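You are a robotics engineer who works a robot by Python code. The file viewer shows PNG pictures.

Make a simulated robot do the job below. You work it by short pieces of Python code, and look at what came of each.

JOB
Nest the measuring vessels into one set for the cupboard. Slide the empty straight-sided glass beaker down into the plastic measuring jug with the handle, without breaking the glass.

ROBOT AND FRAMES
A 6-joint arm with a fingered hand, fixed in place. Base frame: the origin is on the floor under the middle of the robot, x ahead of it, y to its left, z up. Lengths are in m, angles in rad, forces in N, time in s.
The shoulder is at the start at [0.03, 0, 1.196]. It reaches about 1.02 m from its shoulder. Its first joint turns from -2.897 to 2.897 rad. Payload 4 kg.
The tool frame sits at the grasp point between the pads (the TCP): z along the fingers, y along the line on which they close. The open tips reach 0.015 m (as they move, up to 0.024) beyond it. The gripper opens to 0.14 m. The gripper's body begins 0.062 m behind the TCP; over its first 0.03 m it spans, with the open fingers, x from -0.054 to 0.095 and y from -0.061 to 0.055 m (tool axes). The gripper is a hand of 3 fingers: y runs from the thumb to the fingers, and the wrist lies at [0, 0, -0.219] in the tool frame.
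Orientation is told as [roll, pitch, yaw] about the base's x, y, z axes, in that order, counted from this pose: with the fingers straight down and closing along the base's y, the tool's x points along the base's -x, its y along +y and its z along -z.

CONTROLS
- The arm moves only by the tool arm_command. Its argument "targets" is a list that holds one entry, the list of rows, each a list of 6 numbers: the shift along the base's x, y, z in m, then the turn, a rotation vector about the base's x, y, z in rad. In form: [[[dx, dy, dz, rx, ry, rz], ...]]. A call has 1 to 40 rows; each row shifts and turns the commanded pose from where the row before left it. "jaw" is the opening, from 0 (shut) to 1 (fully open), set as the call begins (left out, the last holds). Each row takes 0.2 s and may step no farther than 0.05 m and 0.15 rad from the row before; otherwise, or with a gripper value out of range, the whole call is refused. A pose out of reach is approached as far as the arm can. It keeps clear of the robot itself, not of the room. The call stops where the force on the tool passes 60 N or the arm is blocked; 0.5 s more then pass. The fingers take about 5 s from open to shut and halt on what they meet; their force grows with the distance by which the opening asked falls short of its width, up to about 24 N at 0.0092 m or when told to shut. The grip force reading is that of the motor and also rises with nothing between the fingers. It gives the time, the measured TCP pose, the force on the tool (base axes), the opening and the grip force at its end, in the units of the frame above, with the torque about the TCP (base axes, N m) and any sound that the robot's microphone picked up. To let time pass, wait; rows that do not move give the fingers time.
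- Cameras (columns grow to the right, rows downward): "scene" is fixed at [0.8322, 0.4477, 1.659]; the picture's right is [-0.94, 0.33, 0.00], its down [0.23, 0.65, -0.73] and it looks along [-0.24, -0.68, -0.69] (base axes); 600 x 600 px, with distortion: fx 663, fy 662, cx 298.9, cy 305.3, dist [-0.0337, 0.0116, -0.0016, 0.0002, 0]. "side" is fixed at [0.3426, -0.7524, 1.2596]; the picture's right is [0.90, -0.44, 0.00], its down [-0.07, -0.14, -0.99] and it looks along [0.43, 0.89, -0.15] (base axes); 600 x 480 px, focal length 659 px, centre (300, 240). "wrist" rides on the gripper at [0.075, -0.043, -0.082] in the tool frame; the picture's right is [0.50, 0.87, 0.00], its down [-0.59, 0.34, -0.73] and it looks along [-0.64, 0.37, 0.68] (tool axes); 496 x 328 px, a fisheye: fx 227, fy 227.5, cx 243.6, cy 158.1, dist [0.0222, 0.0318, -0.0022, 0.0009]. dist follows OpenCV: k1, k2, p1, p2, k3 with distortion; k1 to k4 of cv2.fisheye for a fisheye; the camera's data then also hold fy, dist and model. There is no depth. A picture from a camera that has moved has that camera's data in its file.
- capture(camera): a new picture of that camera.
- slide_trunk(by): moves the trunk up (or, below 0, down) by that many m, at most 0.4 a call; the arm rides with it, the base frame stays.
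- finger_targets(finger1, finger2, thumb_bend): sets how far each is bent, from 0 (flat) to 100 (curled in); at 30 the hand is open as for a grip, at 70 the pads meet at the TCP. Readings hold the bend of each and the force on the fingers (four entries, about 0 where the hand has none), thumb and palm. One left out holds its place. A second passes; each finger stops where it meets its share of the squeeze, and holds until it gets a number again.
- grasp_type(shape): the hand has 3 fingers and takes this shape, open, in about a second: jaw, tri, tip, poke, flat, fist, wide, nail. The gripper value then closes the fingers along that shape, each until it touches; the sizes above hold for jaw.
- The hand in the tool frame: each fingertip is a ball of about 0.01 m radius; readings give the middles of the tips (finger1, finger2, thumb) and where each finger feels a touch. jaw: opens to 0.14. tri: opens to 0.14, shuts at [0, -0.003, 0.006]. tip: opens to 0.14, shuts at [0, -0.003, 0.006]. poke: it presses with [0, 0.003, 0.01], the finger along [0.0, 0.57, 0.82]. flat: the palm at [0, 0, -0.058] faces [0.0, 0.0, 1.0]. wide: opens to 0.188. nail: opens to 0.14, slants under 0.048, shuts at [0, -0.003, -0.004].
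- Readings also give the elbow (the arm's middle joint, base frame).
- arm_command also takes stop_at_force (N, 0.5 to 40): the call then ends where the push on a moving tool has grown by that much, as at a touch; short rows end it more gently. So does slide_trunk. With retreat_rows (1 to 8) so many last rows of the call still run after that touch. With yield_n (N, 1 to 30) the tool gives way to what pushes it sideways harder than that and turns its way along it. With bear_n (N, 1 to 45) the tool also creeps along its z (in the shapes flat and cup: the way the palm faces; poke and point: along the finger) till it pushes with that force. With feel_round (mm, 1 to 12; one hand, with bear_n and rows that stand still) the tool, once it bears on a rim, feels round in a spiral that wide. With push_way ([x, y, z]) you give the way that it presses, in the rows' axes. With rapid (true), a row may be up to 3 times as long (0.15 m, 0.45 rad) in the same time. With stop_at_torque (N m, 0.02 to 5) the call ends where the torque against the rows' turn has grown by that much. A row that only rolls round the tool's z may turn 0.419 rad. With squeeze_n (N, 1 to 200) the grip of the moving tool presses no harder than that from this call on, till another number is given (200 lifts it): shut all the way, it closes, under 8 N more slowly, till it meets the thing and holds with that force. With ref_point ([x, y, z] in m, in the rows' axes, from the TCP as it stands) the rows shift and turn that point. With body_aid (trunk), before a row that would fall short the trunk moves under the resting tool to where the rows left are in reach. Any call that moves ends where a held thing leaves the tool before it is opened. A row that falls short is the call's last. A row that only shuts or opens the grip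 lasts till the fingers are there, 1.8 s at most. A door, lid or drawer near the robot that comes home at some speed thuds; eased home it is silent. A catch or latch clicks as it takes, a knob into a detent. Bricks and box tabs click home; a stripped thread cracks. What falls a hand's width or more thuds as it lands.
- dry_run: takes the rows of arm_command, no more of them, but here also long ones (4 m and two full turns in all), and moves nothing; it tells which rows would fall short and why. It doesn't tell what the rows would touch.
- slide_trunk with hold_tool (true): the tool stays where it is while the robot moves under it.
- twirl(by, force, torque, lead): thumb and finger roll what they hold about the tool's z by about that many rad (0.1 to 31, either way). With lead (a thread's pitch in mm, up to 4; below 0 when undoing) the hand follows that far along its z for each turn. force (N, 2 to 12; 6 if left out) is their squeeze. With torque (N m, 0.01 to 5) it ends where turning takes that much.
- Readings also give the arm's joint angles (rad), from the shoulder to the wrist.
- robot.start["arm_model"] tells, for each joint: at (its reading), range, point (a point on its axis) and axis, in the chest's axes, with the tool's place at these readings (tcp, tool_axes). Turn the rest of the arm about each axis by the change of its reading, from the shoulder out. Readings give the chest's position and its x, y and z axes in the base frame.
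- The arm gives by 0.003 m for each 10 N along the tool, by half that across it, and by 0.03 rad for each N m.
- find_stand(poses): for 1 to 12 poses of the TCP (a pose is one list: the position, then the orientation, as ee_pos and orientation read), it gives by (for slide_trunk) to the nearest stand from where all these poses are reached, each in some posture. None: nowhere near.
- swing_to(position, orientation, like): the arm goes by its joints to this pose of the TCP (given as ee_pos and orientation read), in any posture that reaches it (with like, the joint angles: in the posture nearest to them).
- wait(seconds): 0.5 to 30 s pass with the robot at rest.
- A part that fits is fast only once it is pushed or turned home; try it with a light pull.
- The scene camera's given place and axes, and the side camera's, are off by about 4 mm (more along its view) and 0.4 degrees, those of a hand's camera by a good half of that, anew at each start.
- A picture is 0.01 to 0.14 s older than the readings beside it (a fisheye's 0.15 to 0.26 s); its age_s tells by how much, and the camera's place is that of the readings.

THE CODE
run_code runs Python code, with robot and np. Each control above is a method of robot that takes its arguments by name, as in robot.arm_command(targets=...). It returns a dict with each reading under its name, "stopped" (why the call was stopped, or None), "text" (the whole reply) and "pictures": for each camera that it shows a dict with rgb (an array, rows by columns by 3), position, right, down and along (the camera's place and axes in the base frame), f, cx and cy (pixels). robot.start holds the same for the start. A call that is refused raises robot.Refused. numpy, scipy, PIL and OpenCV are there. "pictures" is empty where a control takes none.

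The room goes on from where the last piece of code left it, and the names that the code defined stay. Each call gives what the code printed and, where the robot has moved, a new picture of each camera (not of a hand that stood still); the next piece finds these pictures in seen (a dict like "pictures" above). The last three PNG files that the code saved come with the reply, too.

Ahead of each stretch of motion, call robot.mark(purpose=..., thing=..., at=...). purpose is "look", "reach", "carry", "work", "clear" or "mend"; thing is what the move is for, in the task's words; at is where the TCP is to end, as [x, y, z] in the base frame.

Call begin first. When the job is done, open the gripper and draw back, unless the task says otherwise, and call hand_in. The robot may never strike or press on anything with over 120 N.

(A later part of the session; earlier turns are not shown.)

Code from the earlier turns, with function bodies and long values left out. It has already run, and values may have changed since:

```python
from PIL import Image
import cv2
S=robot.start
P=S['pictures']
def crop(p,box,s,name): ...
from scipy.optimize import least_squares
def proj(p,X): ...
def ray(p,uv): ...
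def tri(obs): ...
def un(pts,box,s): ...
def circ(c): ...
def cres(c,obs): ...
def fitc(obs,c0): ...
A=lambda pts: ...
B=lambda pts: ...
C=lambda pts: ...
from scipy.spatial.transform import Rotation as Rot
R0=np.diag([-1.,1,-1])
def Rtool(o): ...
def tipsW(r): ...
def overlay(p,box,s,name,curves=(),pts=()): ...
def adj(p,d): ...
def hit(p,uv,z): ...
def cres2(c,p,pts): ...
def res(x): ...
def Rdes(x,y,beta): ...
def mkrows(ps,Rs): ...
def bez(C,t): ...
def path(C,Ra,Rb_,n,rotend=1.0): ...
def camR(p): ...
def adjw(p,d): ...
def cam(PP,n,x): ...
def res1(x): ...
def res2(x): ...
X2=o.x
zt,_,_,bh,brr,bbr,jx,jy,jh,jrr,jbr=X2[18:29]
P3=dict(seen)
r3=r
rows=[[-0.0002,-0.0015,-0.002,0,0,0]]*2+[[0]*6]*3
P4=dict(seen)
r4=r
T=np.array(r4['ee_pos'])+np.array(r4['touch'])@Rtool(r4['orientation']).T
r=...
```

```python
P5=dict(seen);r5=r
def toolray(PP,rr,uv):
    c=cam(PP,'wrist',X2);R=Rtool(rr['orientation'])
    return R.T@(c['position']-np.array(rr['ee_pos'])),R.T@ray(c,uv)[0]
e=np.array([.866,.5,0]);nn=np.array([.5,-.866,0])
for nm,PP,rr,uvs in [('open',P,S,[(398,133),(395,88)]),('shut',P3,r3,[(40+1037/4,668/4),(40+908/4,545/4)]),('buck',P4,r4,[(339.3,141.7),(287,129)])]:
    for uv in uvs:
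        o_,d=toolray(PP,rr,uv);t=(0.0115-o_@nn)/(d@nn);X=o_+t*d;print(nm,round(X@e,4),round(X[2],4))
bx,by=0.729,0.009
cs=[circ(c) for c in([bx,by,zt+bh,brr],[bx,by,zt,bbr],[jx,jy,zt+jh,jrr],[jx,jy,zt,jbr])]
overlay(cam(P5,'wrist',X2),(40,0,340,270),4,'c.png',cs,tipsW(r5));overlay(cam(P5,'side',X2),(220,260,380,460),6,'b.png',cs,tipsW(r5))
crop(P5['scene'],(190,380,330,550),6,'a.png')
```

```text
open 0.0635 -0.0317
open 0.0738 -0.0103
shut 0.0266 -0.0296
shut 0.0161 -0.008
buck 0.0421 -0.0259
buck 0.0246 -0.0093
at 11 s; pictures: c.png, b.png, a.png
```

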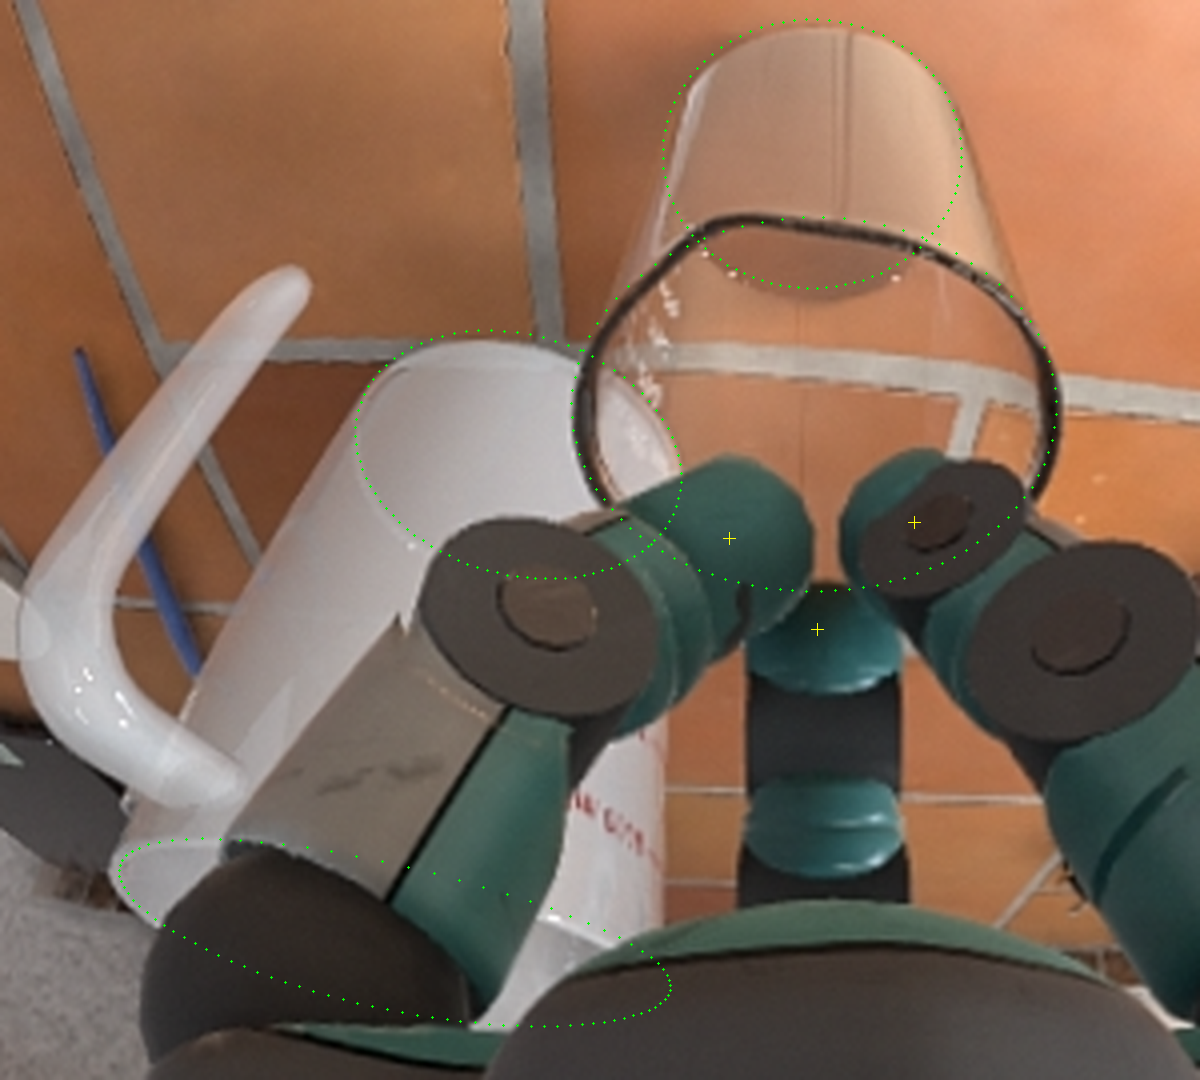

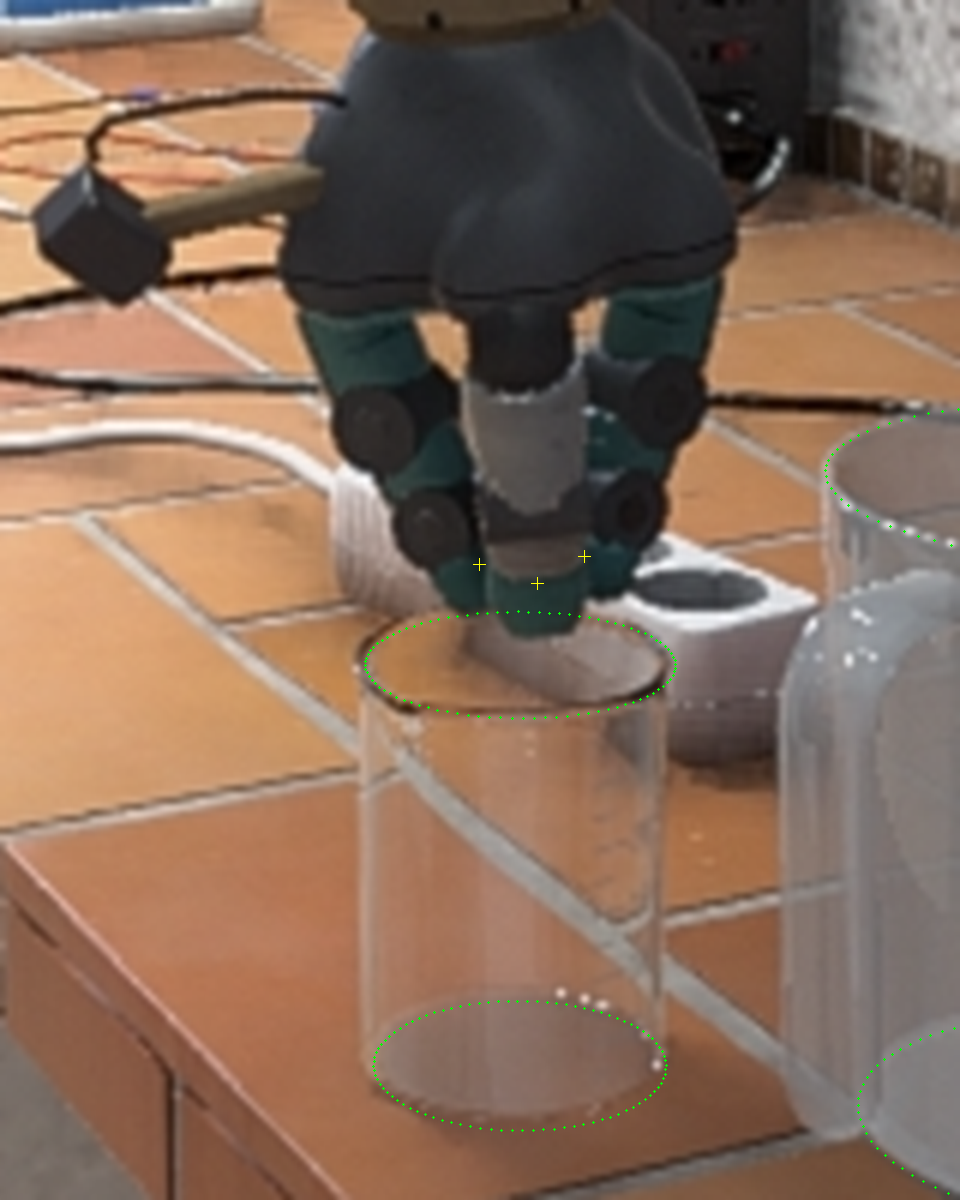

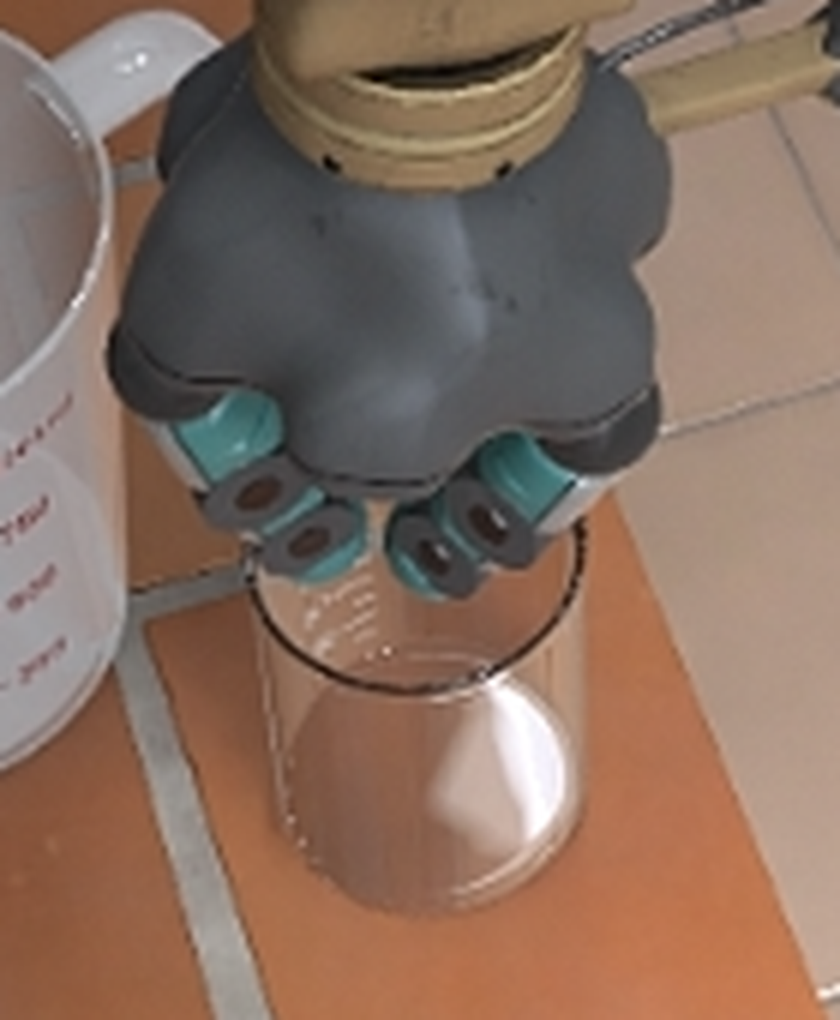

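```python
az=0.099;uu=np.array([np.cos(az),np.sin(az),0]);gam=0.18
Rg=Rot.from_rotvec(gam*np.array([np.sin(az),-np.cos(az),0]))*Rot.from_euler('z',az-np.pi/6)
bc=np.array([0.729,0.009,0])
g3=bc+0.0215*uu+[0,0,0.953]
robot.mark(purpose='reach',thing='glass beaker',at=g3.tolist())
r=robot.finger_targets(finger1=69,finger2=55,thumb_bend=69)
print(r['text'])
ft=np.array(r['fingertips']);rr_=np.hypot(ft[:,0],ft[:,1]);print(rr_)
if rr_[1]>0.03 and rr_[0]<0.015 and rr_[2]<0.015:
    pc=np.array(r['ee_pos'])
    ps,Rs=path([pc,bc+0.019*uu+[0,0,0.981],bc+0.0185*uu+[0,0,0.972]],Rot.from_euler('xyz',r['orientation']),Rg,4)
    r=robot.arm_command(targets=[mkrows(ps,Rs)])
    print(r['text']);t=tipsW(r);print(t,np.hypot(t[:,0]-bc[0],t[:,1]-bc[1]))
```

```text
time: 12.3
ee_pos: [0.732, 0.0101, 0.9807]
orientation: [0.051, -0.087, -0.424]
wrist_force: [-0.2, 0.6, 0.3]
mean force: [-0.32, 0.07, -0.02]
wrist_torque: [-0.01, -0.02, -0.01]
finger_gap: 0.0038
gripper_force: 0.1
shape: fingers
bend: [70.0, 56.0, 69.0]
finger forces: [0.0, 0.0, 0.0, 0.0, 0.0, 0.0]
fingertips: [[0.0085, 0.0058, 0.0049], [-0.0258, 0.0145, 0.0101], [-0.0002, -0.0122, 0.0059]]
joint angles: [-0.012, 1.0, 0.0, 2.185, 0.009, 1.47, -1.138]
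elbow: [0.338, 0.0041, 1.3939]
trunk travel left (down, up): [-0.195, 0.395]
chest position: [0.001, -0.0004, 1.196]
chest axes: [[1.0, 0.0, -0.0003], [0.0, 1.0, -0.0001], [0.0003, 0.0001, 1.0]]
[0.01029029 0.02959544 0.01220164]
at 12 s; pictures: scene, wrist, side
```

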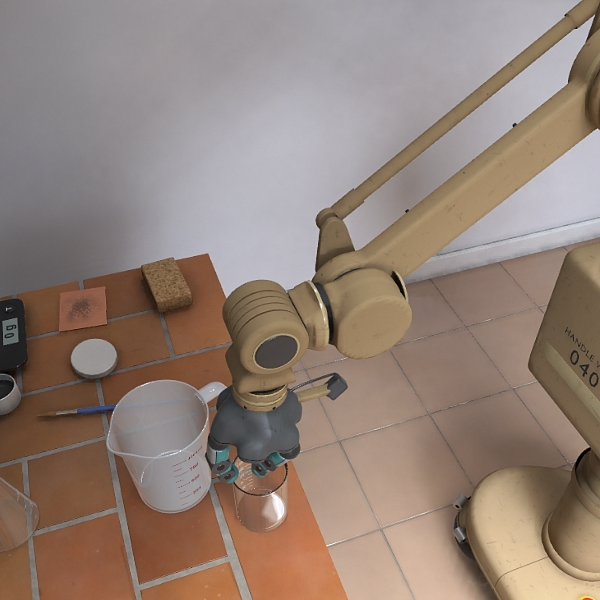

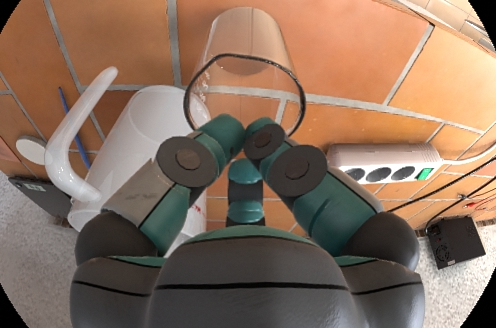

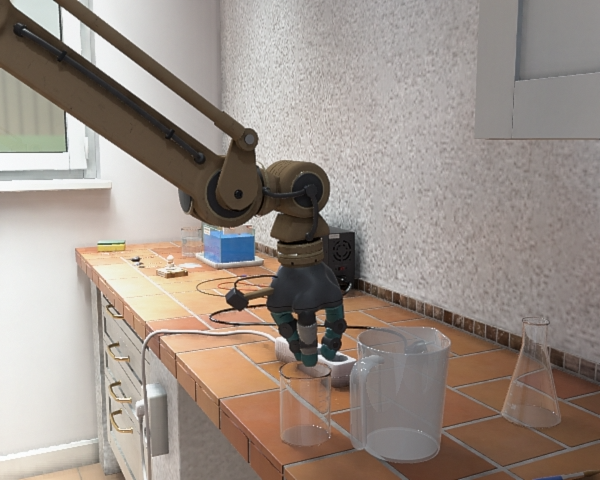

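```python
pc=np.array(r['ee_pos'])
ps,Rs=path([pc,bc+0.021*uu+[0,0,0.980],bc+0.019*uu+[0,0,0.978],g3],Rot.from_euler('xyz',r['orientation']),Rg,8,0.55)
for p,R in zip(ps,Rs):
    t=p+ft@(R.as_matrix()@R0).T;rad=np.hypot(t[:,0]-bc[0],t[:,1]-bc[1])
    cl=np.hypot(np.maximum(abs(rad-0.033)-0.002,0),np.maximum(t[:,2]-0.955,0))-0.01
    print(cl.round(4));assert cl.min()>0.0005
r=robot.arm_command(targets=[mkrows(ps,Rs)],stop_at_force=4)
print(r['text']);t=tipsW(r);print(t,np.hypot(t[:,0]-bc[0],t[:,1]-bc[1]))
```

```text
[0.0192 0.0086 0.0184]
[0.0192 0.0087 0.0184]
[0.0181 0.0095 0.0174]
[0.0142 0.0112 0.0135]
[0.0076 0.0099 0.007 ]
[0.0028 0.0073 0.0027]
[0.0013 0.0068 0.0017]
[0.0009 0.0073 0.0013]
[0.0008 0.0074 0.0012]
time: 14.7
ee_pos: [0.7534, 0.0105, 0.9522]
orientation: [0.091, -0.156, -0.427]
wrist_force: [-0.8, 0.2, 0.1]
wrist_torque: [-0.01, 0.01, -0.02]
finger_gap: 0.0041
gripper_force: 0.1
shape: fingers
bend: [70.0, 55.0, 69.0]
finger forces: [0.0, 0.0, 0.0, 0.0, 0.3, 0.0]
fingertips: [[0.0093, 0.0046, 0.0052], [-0.0317, 0.0183, 0.0062], [-0.0002, -0.0122, 0.0059]]
touch: [-, -, [-0.0099, -0.0246, -0.0034]]
joint angles: [-0.01, 1.058, 0.0, 2.229, 0.017, 1.391, -1.141]
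elbow: [0.3476, 0.0004, 1.3734]
joints allow a turn about the tool's z of: [4.014, -1.745]
trunk travel left (down, up): [-0.195, 0.395]
chest position: [0.0009, -0.0004, 1.196]
chest axes: [[1.0, 0.0, -0.0003], [0.0, 1.0, -0.0001], [0.0003, 0.0001, 1.0]]
[[ 7.47803906e-01  1.85982118e-02  9.46052423e-01]
 [ 7.90322110e-01  1.43416367e-02  9.52668605e-01]
 [ 7.49757950e-01 -6.01844695e-04  9.45331630e-01]] [0.02111191 0.06155432 0.02287111]
at 15 s; pictures: scene, wrist, side
```

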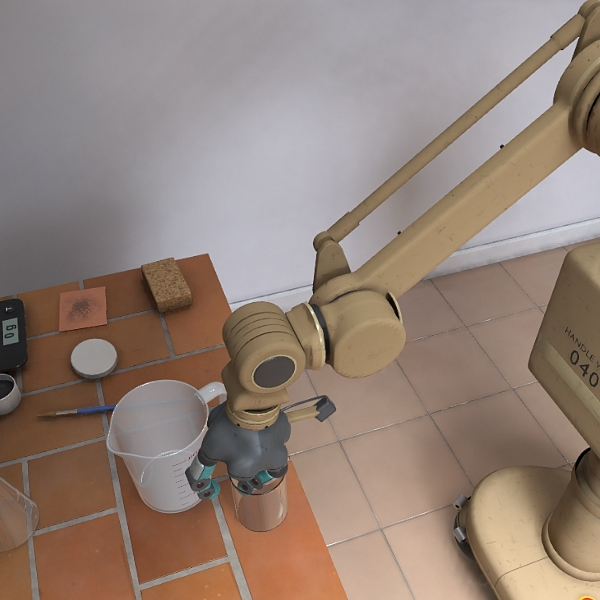

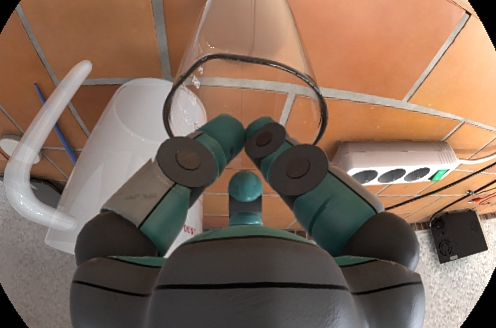

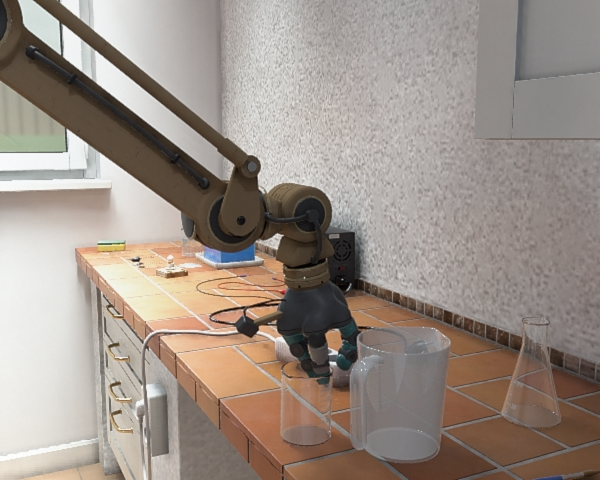

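```python
P6=dict(seen);r6=r
r=robot.finger_targets(finger2=68)
print(r['text'])
r=robot.wait(seconds=0.8)
print(r['text']);t=tipsW(r);print(t,np.hypot(t[:,0]-bc[0],t[:,1]-bc[1]))
```

```text
time: 16.0
ee_pos: [0.7535, 0.0106, 0.9524]
orientation: [0.091, -0.156, -0.427]
wrist_force: [-0.3, 0.8, 1.1]
mean force: [-0.1, 0.15, -0.04]
wrist_torque: [0.0, -0.03, -0.02]
finger_gap: 0.0041
gripper_force: 3.2
shape: fingers
bend: [70.0, 68.0, 69.0]
finger forces: [2.1, 2.4, 0.0, 0.0, 1.8, 0.0]
fingertips: [[0.0092, 0.0051, 0.0059], [-0.0164, 0.0091, 0.0068], [-0.0002, -0.0122, 0.0059]]
touch: [[0.0049, 0.007, 0.0069], [-0.0084, 0.005, 0.0044], [-0.0098, -0.0241, -0.0013]]
joint angles: [-0.01, 1.058, 0.0, 2.229, 0.017, 1.391, -1.141]
elbow: [0.3476, 0.0004, 1.3734]
trunk travel left (down, up): [-0.195, 0.395]
chest position: [0.001, -0.0004, 1.196]
chest axes: [[1.0, 0.0, -0.0003], [0.0, 1.0, -0.0001], [0.0003, 0.0001, 1.0]]
time: 16.8
ee_pos: [0.7522, 0.0104, 0.9544]
orientation: [0.093, -0.158, -0.427]
wrist_force: [0.5, 1.1, 2.6]
mean force: [0.83, 0.64, 1.58]
wrist_torque: [-0.01, -0.07, 0.02]
finger_gap: 0.0048
gripper_force: 5.0
shape: fingers
bend: [70.0, 62.0, 69.0]
finger forces: [3.4, 4.8, 0.1, 0.0, 2.5, 0.0]
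fingertips: [[0.0092, 0.0051, 0.0059], [-0.015, 0.0082, 0.0077], [-0.0002, -0.0122, 0.0059]]
touch: [[0.0107, 0.0165, -0.0015], [-0.008, 0.004, 0.0074], [-0.0103, -0.0238, -0.0016]]
joint angles: [-0.01, 1.056, 0.0, 2.229, 0.017, 1.389, -1.141]
elbow: [0.3476, 0.0004, 1.3734]
trunk travel left (down, up): [-0.195, 0.395]
chest position: [0.0009, -0.0003, 1.196]
chest axes: [[1.0, 0.0, -0.0003], [0.0, 1.0, -0.0001], [0.0003, 0.0001, 1.0]]
[[ 7.47033756e-01  1.89314485e-02  9.47618827e-01]
 [ 7.70349487e-01  1.18976370e-02  9.49940939e-01]
 [ 7.48579570e-01 -6.96309747e-04  9.47511285e-01]] [0.02058762 0.04145089 0.02184898]
at 17 s; pictures: scene, wrist, side
```

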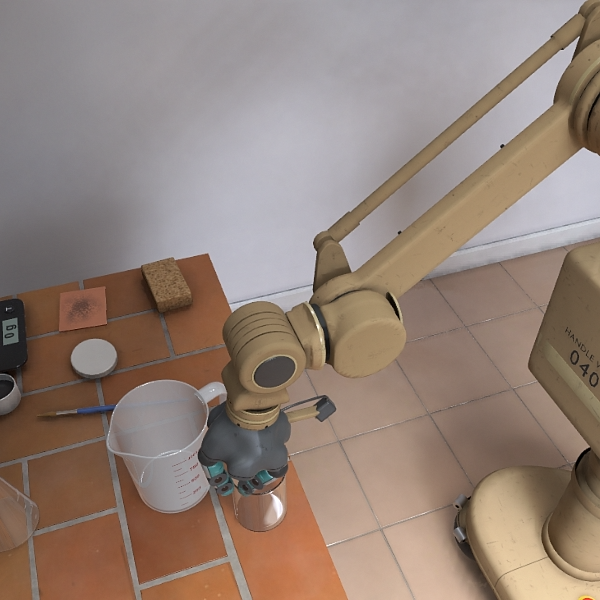

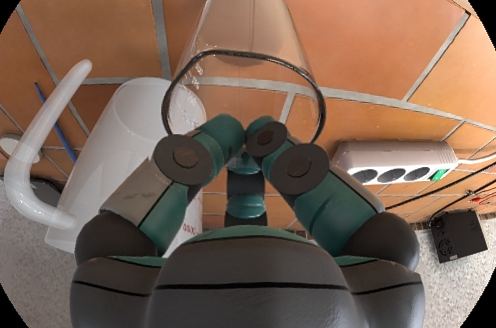

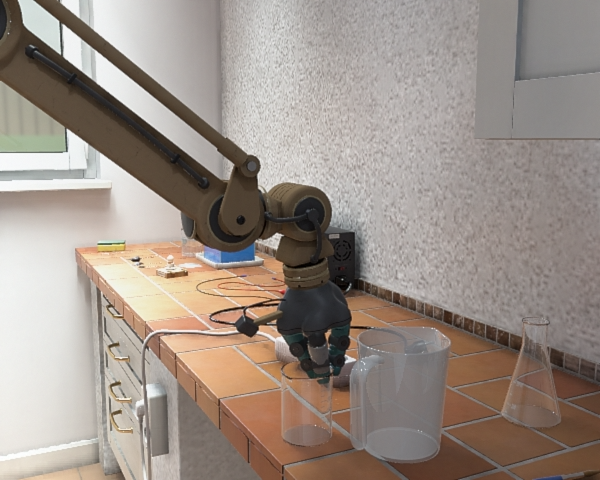

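```python
r=robot.finger_targets(finger2=78)
print(r['text']);t=tipsW(r);print(t,np.hypot(t[:,0]-bc[0],t[:,1]-bc[1]))
c=robot.capture(camera='side')['pictures']['side'];crop(c,(220,280,380,460),6,'b.png')
```

```text
time: 17.7
ee_pos: [0.7521, 0.0102, 0.9544]
orientation: [0.091, -0.158, -0.427]
wrist_force: [0.5, 0.2, 1.9]
mean force: [0.48, 0.51, 1.7]
wrist_torque: [-0.05, -0.02, 0.0]
finger_gap: 0.0036
gripper_force: 6.5
shape: fingers
bend: [70.0, 61.0, 68.0]
finger forces: [5.4, 5.3, 0.0, 0.1, 3.6, 0.0]
fingertips: [[0.0092, 0.0051, 0.0059], [-0.0149, 0.0082, 0.0084], [-0.0003, -0.0109, 0.0046]]
touch: [[0.0047, 0.0076, 0.0052], [-0.0087, 0.0039, 0.0074], [-0.0083, -0.0238, -0.0021]]
joint angles: [-0.01, 1.056, 0.0, 2.229, 0.017, 1.389, -1.141]
elbow: [0.3476, 0.0004, 1.3734]
trunk travel left (down, up): [-0.195, 0.395]
chest position: [0.0009, -0.0004, 1.196]
chest axes: [[1.0, 0.0, -0.0002], [0.0, 1.0, -0.0001], [0.0002, 0.0001, 1.0]]
[[7.46930888e-01 1.87208739e-02 9.47607726e-01]
 [7.70282594e-01 1.17372679e-02 9.49219260e-01]
 [7.48845240e-01 2.14478358e-04 9.48945104e-01]] [0.02039638 0.04137324 0.02170297]
at 18 s; pictures: scene, wrist, side, b.png
```

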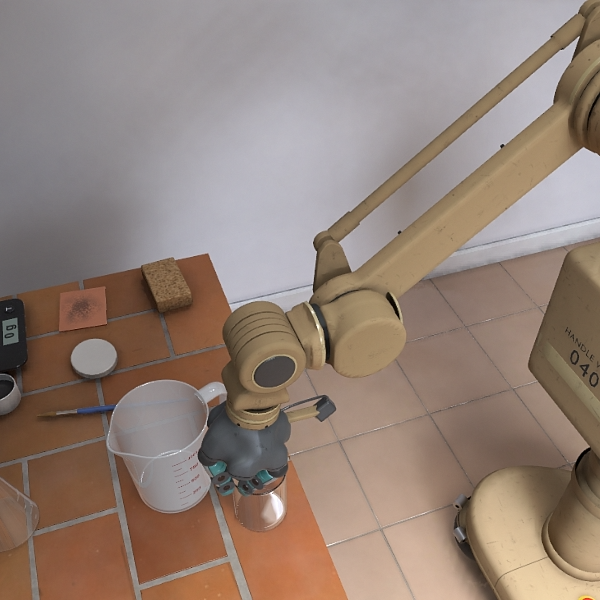

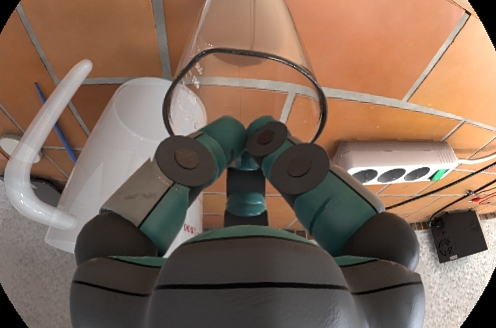

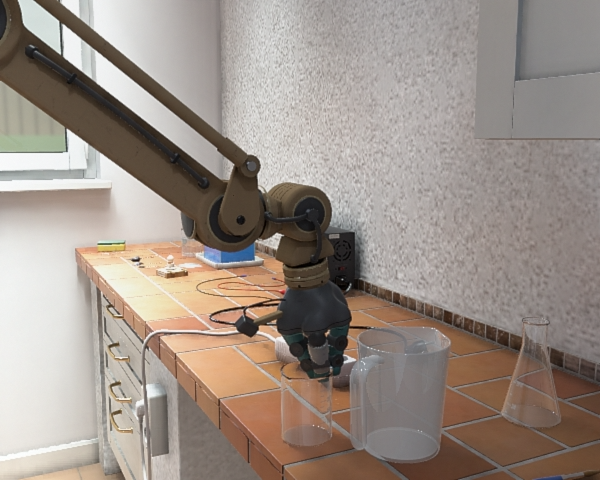

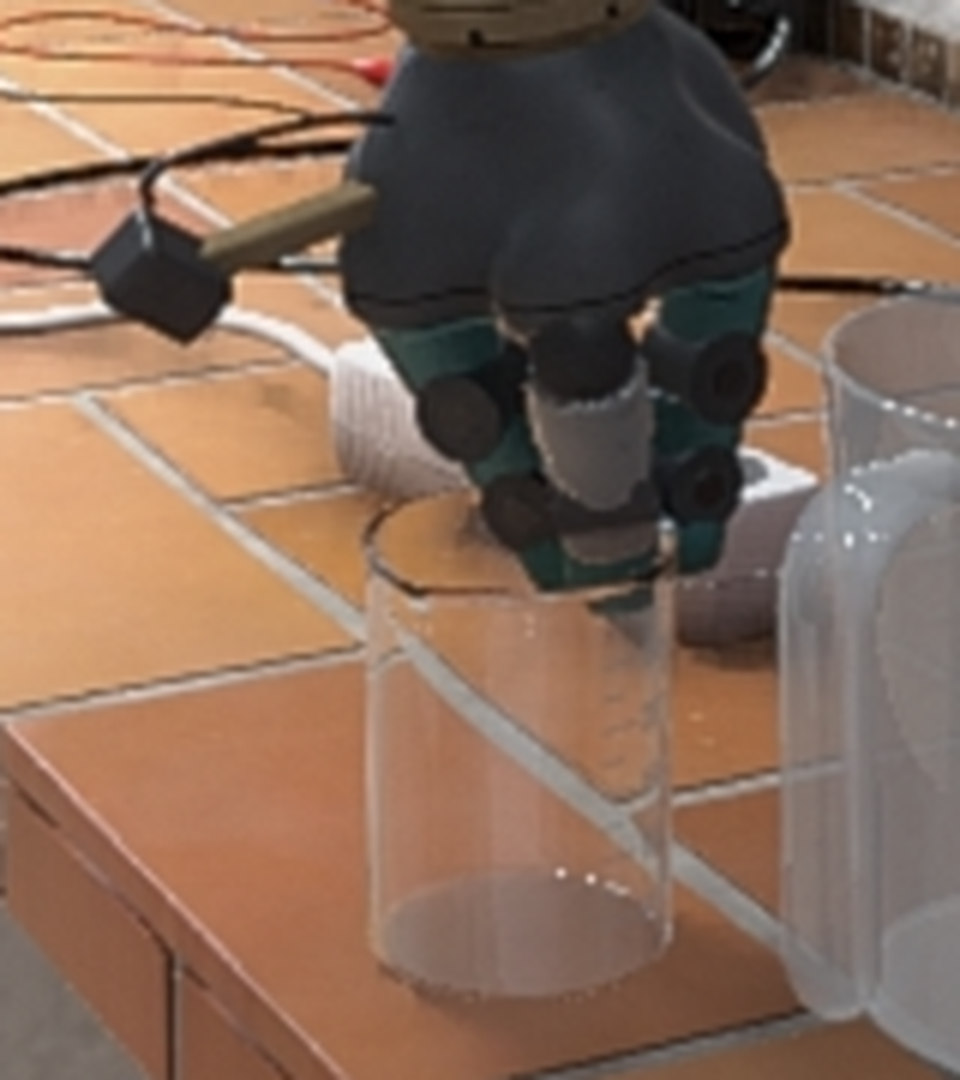

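```python
P7=dict(seen);r7=r
jc=np.array([0.829,-0.074,0])
robot.mark(purpose='carry',thing='glass beaker',at=(jc+0.012*uu+[0,0,0.957]).tolist())
r=robot.arm_command(targets=[[[0,0,0.002,0,0,0],[0,0,0.003,0,0,0],[0,0,0.003,0,0,0],[0,0,0.001,0,0,0]]])
print(r['text'])
w1=robot.capture(camera='wrist')['pictures']['wrist']
r=robot.wait(seconds=2.0)
print(r['text'])
w2=robot.capture(camera='wrist')['pictures']['wrist']
c=robot.capture(camera='side')['pictures']['side'];crop(c,(220,280,380,460),6,'b.png')
im=np.hstack([p['rgb'][0:220,145:345] for p in (P7['wrist'],w1,w2)]);Image.fromarray(cv2.resize(im,None,fx=2.5,fy=2.5,interpolation=cv2.INTER_CUBIC)).save('c.png')
```

```text
time: 18.8
ee_pos: [0.7539, 0.0108, 0.9611]
orientation: [0.091, -0.156, -0.427]
wrist_force: [0.2, -0.3, -0.7]
wrist_torque: [0.03, -0.02, -0.02]
finger_gap: 0.0022
gripper_force: 2.2
shape: fingers
bend: [71.0, 61.0, 69.0]
finger forces: [0.7, 3.8, 0.0, 0.0, 0.0, 0.0]
fingertips: [[0.0081, 0.0053, 0.0048], [-0.0139, 0.0075, 0.0082], [-0.0001, -0.0097, 0.0053]]
touch: [[0.0086, 0.0161, -0.0005], [-0.0071, 0.0037, 0.0072], -]
joint angles: [-0.01, 1.044, 0.0, 2.215, 0.017, 1.391, -1.141]
elbow: [0.3419, 0.0043, 1.3793]
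joints allow a turn about the tool's z of: [4.014, -1.745]
trunk travel left (down, up): [-0.195, 0.395]
chest position: [0.0012, -0.0004, 1.196]
chest axes: [[1.0, 0.0, -0.0005], [0.0, 1.0, -0.0001], [0.0005, 0.0001, 1.0]]
time: 20.8
ee_pos: [0.7538, 0.0108, 0.9612]
orientation: [0.093, -0.156, -0.427]
wrist_force: [0.2, 0.0, -0.1]
mean force: [0.07, 0.04, -0.89]
wrist_torque: [-0.01, 0.0, -0.04]
finger_gap: 0.0022
gripper_force: 1.6
shape: fingers
bend: [71.0, 61.0, 69.0]
finger forces: [0.8, 4.0, 0.0, 0.0, 0.0, 0.0]
fingertips: [[0.0081, 0.0053, 0.0048], [-0.0139, 0.0075, 0.0082], [-0.0001, -0.0097, 0.0053]]
touch: [[0.009, 0.0163, -0.0003], [-0.0062, 0.0043, 0.0077], -]
joint angles: [-0.01, 1.044, 0.0, 2.215, 0.017, 1.391, -1.141]
elbow: [0.3419, 0.0043, 1.3793]
trunk travel left (down, up): [-0.195, 0.395]
chest position: [0.0011, -0.0004, 1.196]
chest axes: [[1.0, 0.0, -0.0004], [0.0, 1.0, -0.0001], [0.0004, 0.0001, 1.0]]
at 21 s; pictures: scene, wrist, side, b.png, c.png
```

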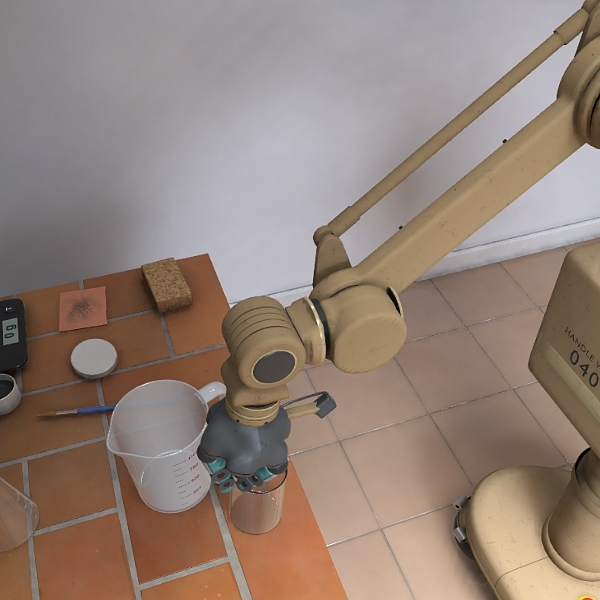

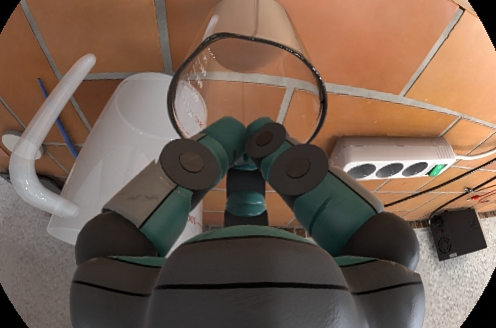

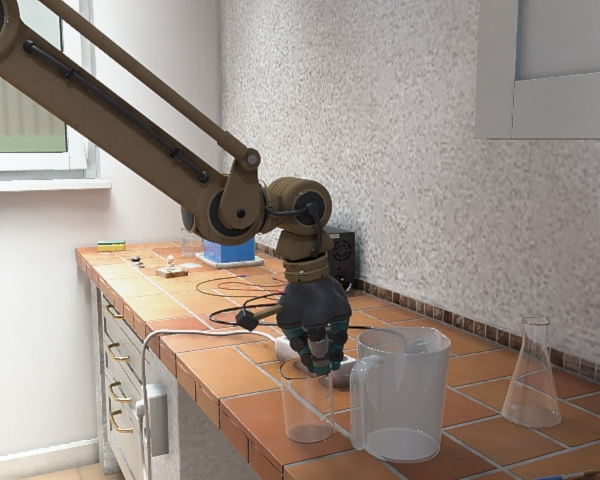

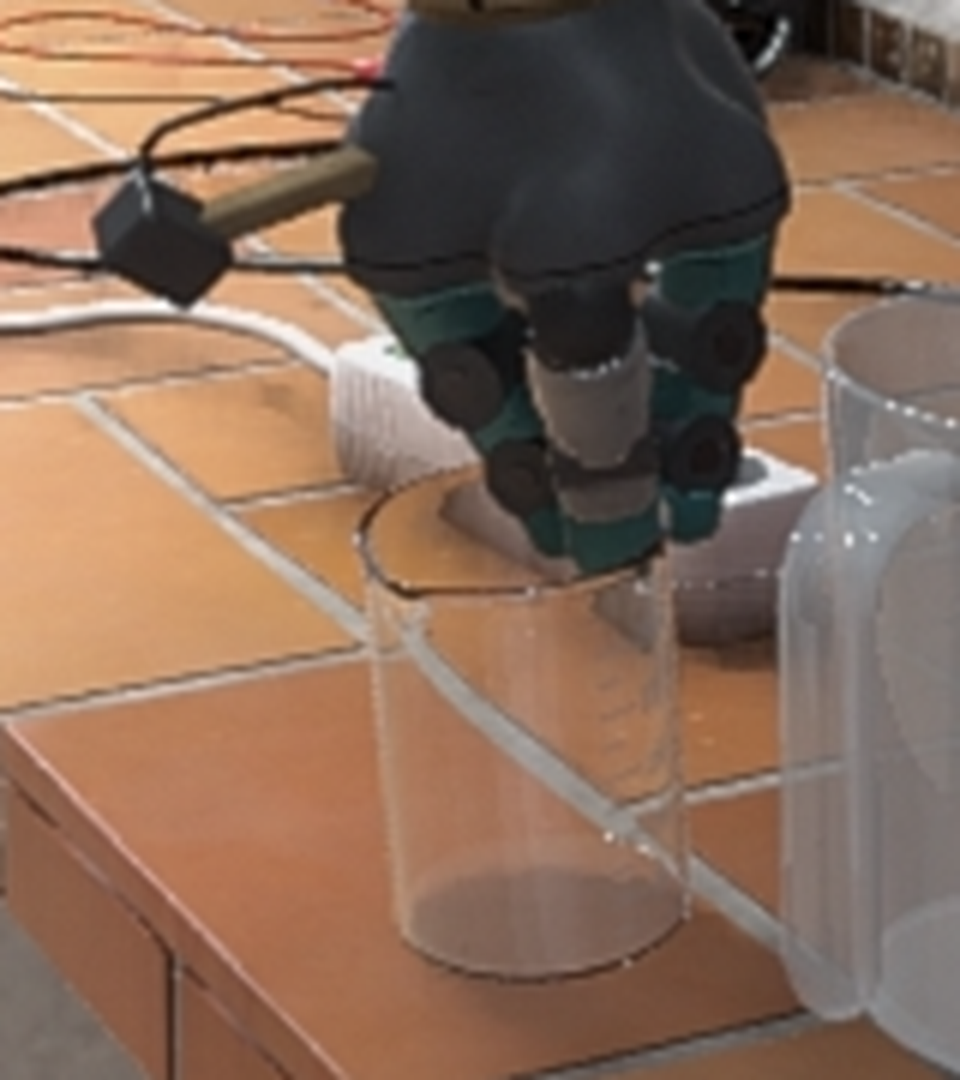

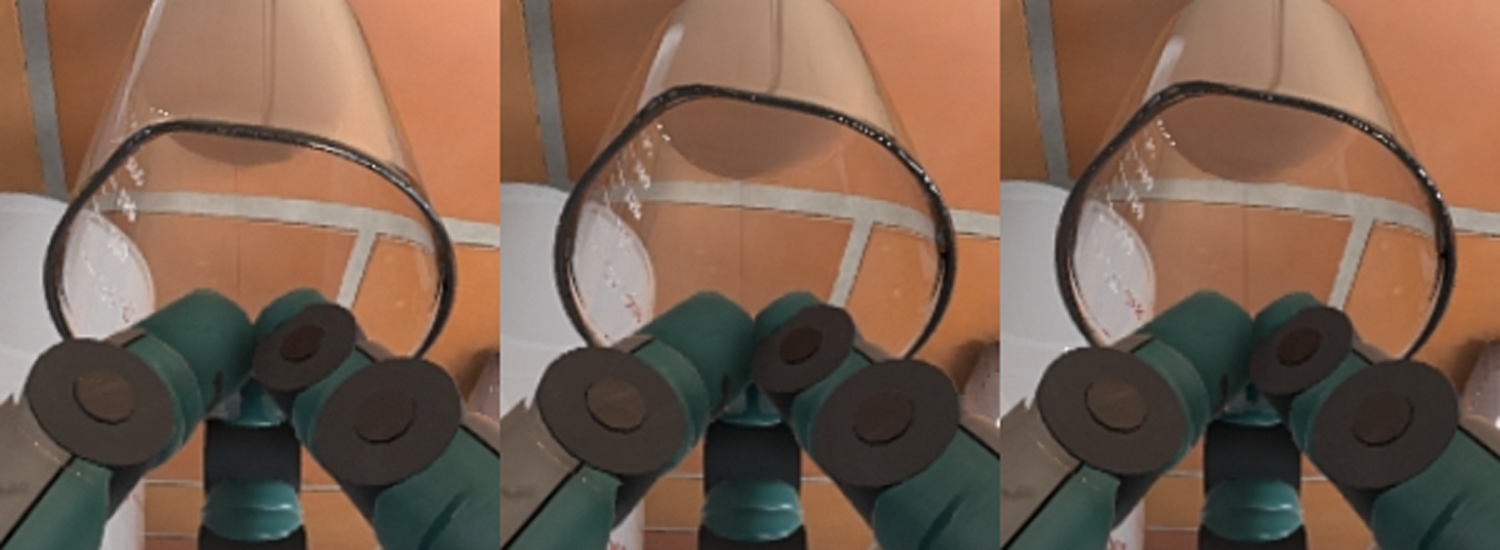

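```python
P8=dict(seen);r8=r
r=robot.arm_command(targets=[[[0]*6]*6],jaw=0.0,squeeze_n=18)
print(r['text'])
w3=robot.capture(camera='wrist')['pictures']['wrist']
c=robot.capture(camera='side')['pictures']['side'];crop(c,(220,280,380,460),6,'b.png')
def strip(L):
    im=np.hstack([p['rgb'][0:220,145:345] for p in L]);Image.fromarray(cv2.resize(im,None,fx=2.5,fy=2.5,interpolation=cv2.INTER_CUBIC)).save('c.png')
strip([w2,w3])
```

```text
time: 22.4
ee_pos: [0.7539, 0.0108, 0.961]
orientation: [0.093, -0.156, -0.427]
wrist_force: [0.4, 0.4, -0.7]
mean force: [0.06, -0.02, -1.02]
wrist_torque: [-0.01, 0.0, 0.0]
finger_gap: 0.0044
gripper_force: 17.7
shape: jaw
bend: [71.0, 68.0, 72.0]
finger forces: [1.6, 13.5, 0.0, 0.0, 0.2, 0.0]
fingertips: [[0.0064, 0.0037, 0.0041], [-0.0133, 0.0068, 0.0074], [-0.0001, -0.0095, 0.0044]]
touch: [[0.0072, 0.0143, -0.0009], [-0.0069, 0.0031, 0.0074], -]
joint angles: [-0.01, 1.044, 0.0, 2.217, 0.017, 1.391, -1.141]
elbow: [0.3419, 0.0043, 1.3793]
joints allow a turn about the tool's z of: [4.014, -1.745]
trunk travel left (down, up): [-0.195, 0.395]
chest position: [0.0011, -0.0004, 1.196]
chest axes: [[1.0, 0.0, -0.0004], [0.0, 1.0, -0.0001], [0.0004, 0.0001, 1.0]]
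at 22 s; pictures: scene, wrist, side, b.png, c.png
```

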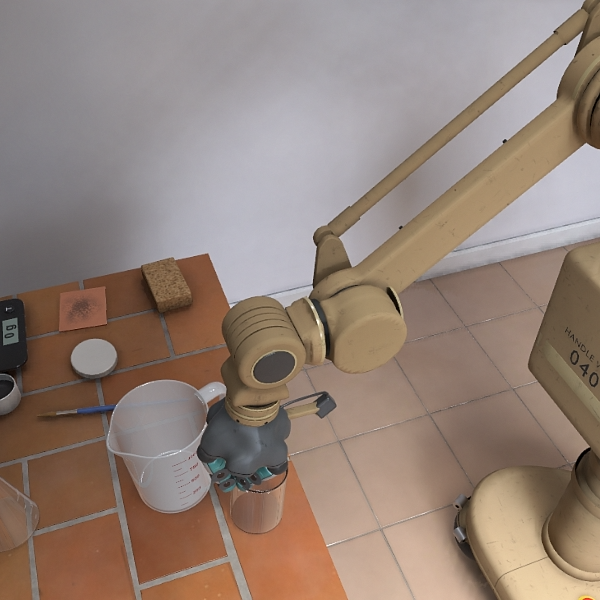

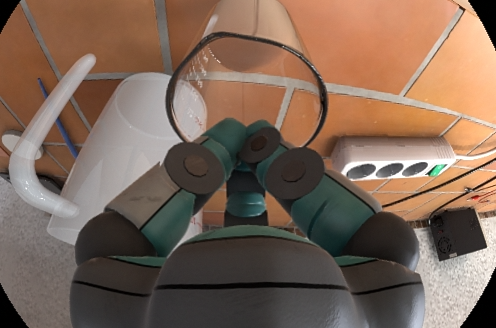

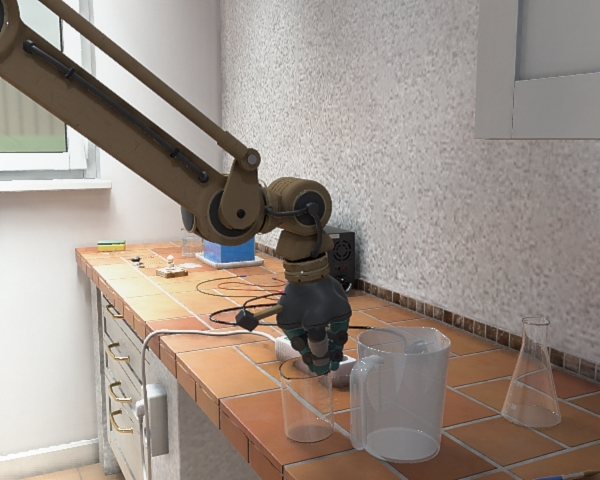

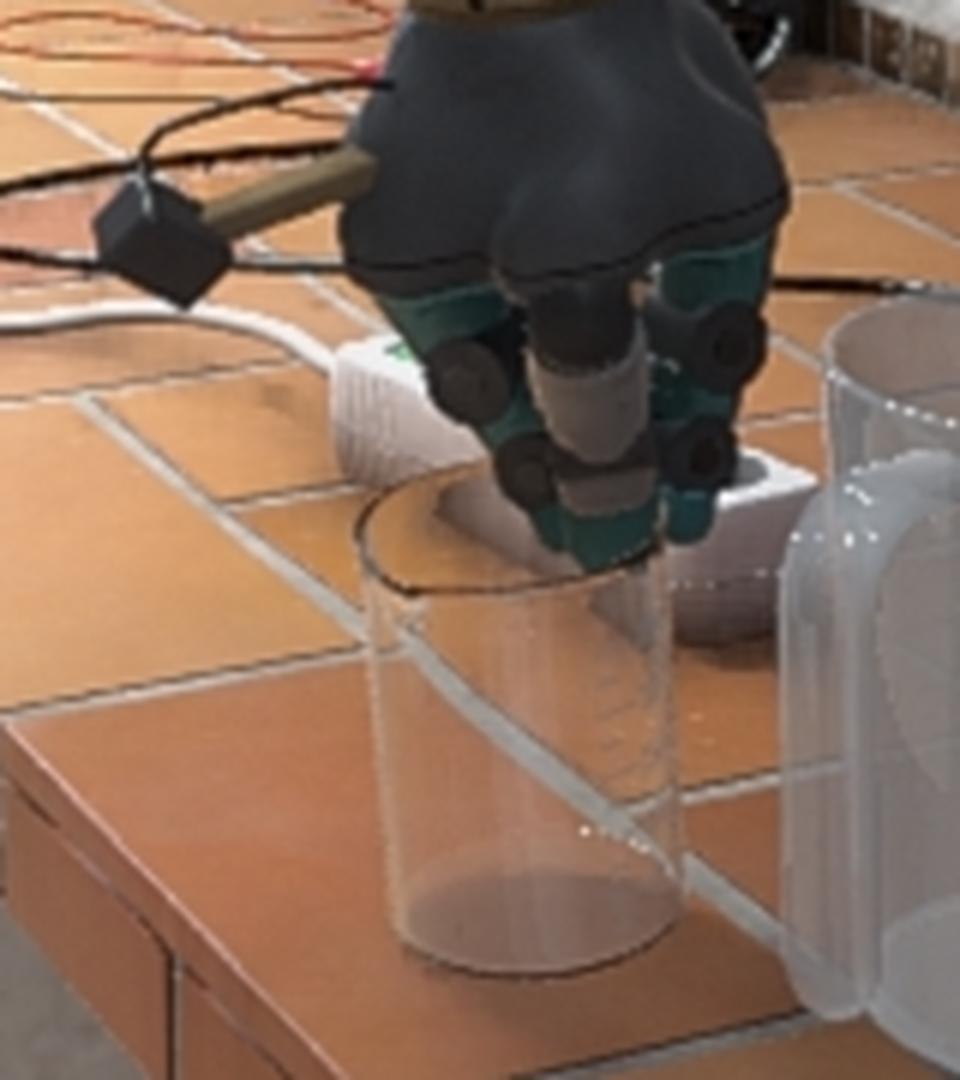

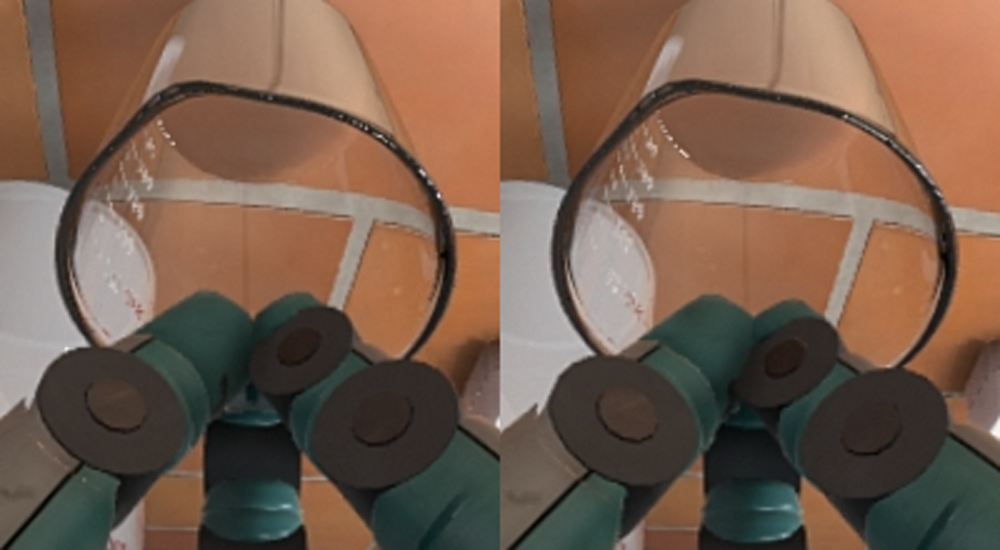

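```python
def rimrows(p):
    g=p['rgb'].astype(float).mean(2);out=[]
    for u in (225,240,255,270,285):
        col=g[20:75,u-1:u+2].mean(1);i=np.convolve(col,np.ones(3),'same')[1:-1].argmin()+1
        lo=max(i-4,0);w=np.maximum(col[lo:i+5].max()-col[lo:i+5]-10,0);out.append(20+(w*np.arange(lo,lo+len(w))).sum()/w.sum())
    return np.round(out,2)
print(rimrows(w1),rimrows(w2),rimrows(w3))
r=robot.arm_command(targets=[[[0,0,0.003,0,0,0],[0,0,0.005,0,0,0],[0,0,0.003,0,0,0]]])
w4=robot.capture(camera='wrist')['pictures']['wrist'];print(rimrows(w4))
r=robot.wait(seconds=2.0);print(r['text'])
w5=robot.capture(camera='wrist')['pictures']['wrist'];print(rimrows(w5))
c=robot.capture(camera='side')['pictures']['side'];crop(c,(220,280,380,460),6,'b.png')
c=robot.capture(camera='scene')['pictures']['scene'];crop(c,(190,380,330,550),6,'a.png')
crop(w5,(130,0,360,200),5,'c.png')
```

```text
[36.3  38.33 40.83 44.11 48.99] [34.82 37.12 39.69 42.79 47.88] [34.38 36.53 39.29 42.35 47.4 ]
[34.3  36.46 39.14 42.17 47.24]
time: 25.5
ee_pos: [0.7529, 0.0112, 0.9734]
orientation: [0.093, -0.156, -0.427]
wrist_force: [-0.7, 0.0, -2.4]
mean force: [0.1, 0.0, -1.2]
wrist_torque: [0.01, -0.03, 0.01]
finger_gap: 0.0044
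gripper_force: 17.8
shape: jaw
bend: [71.0, 68.0, 72.0]
finger forces: [1.6, 13.3, 0.1, 0.0, 0.1, 0.1]
fingertips: [[0.0064, 0.0037, 0.0041], [-0.0133, 0.0068, 0.0074], [-0.0001, -0.0095, 0.0044]]
touch: [[0.0063, 0.0143, -0.001], [-0.007, 0.0027, 0.0066], -]
joint angles: [-0.01, 1.023, 0.0, 2.197, 0.017, 1.391, -1.14]
elbow: [0.34, 0.0033, 1.3863]
trunk travel left (down, up): [-0.195, 0.395]
chest position: [0.0011, -0.0004, 1.196]
chest axes: [[1.0, 0.0, -0.0004], [0.0, 1.0, -0.0001], [0.0004, 0.0001, 1.0]]
[34.31 36.44 39.16 42.16 47.2 ]
at 25 s; pictures: scene, wrist, side, b.png, a.png, c.png
```

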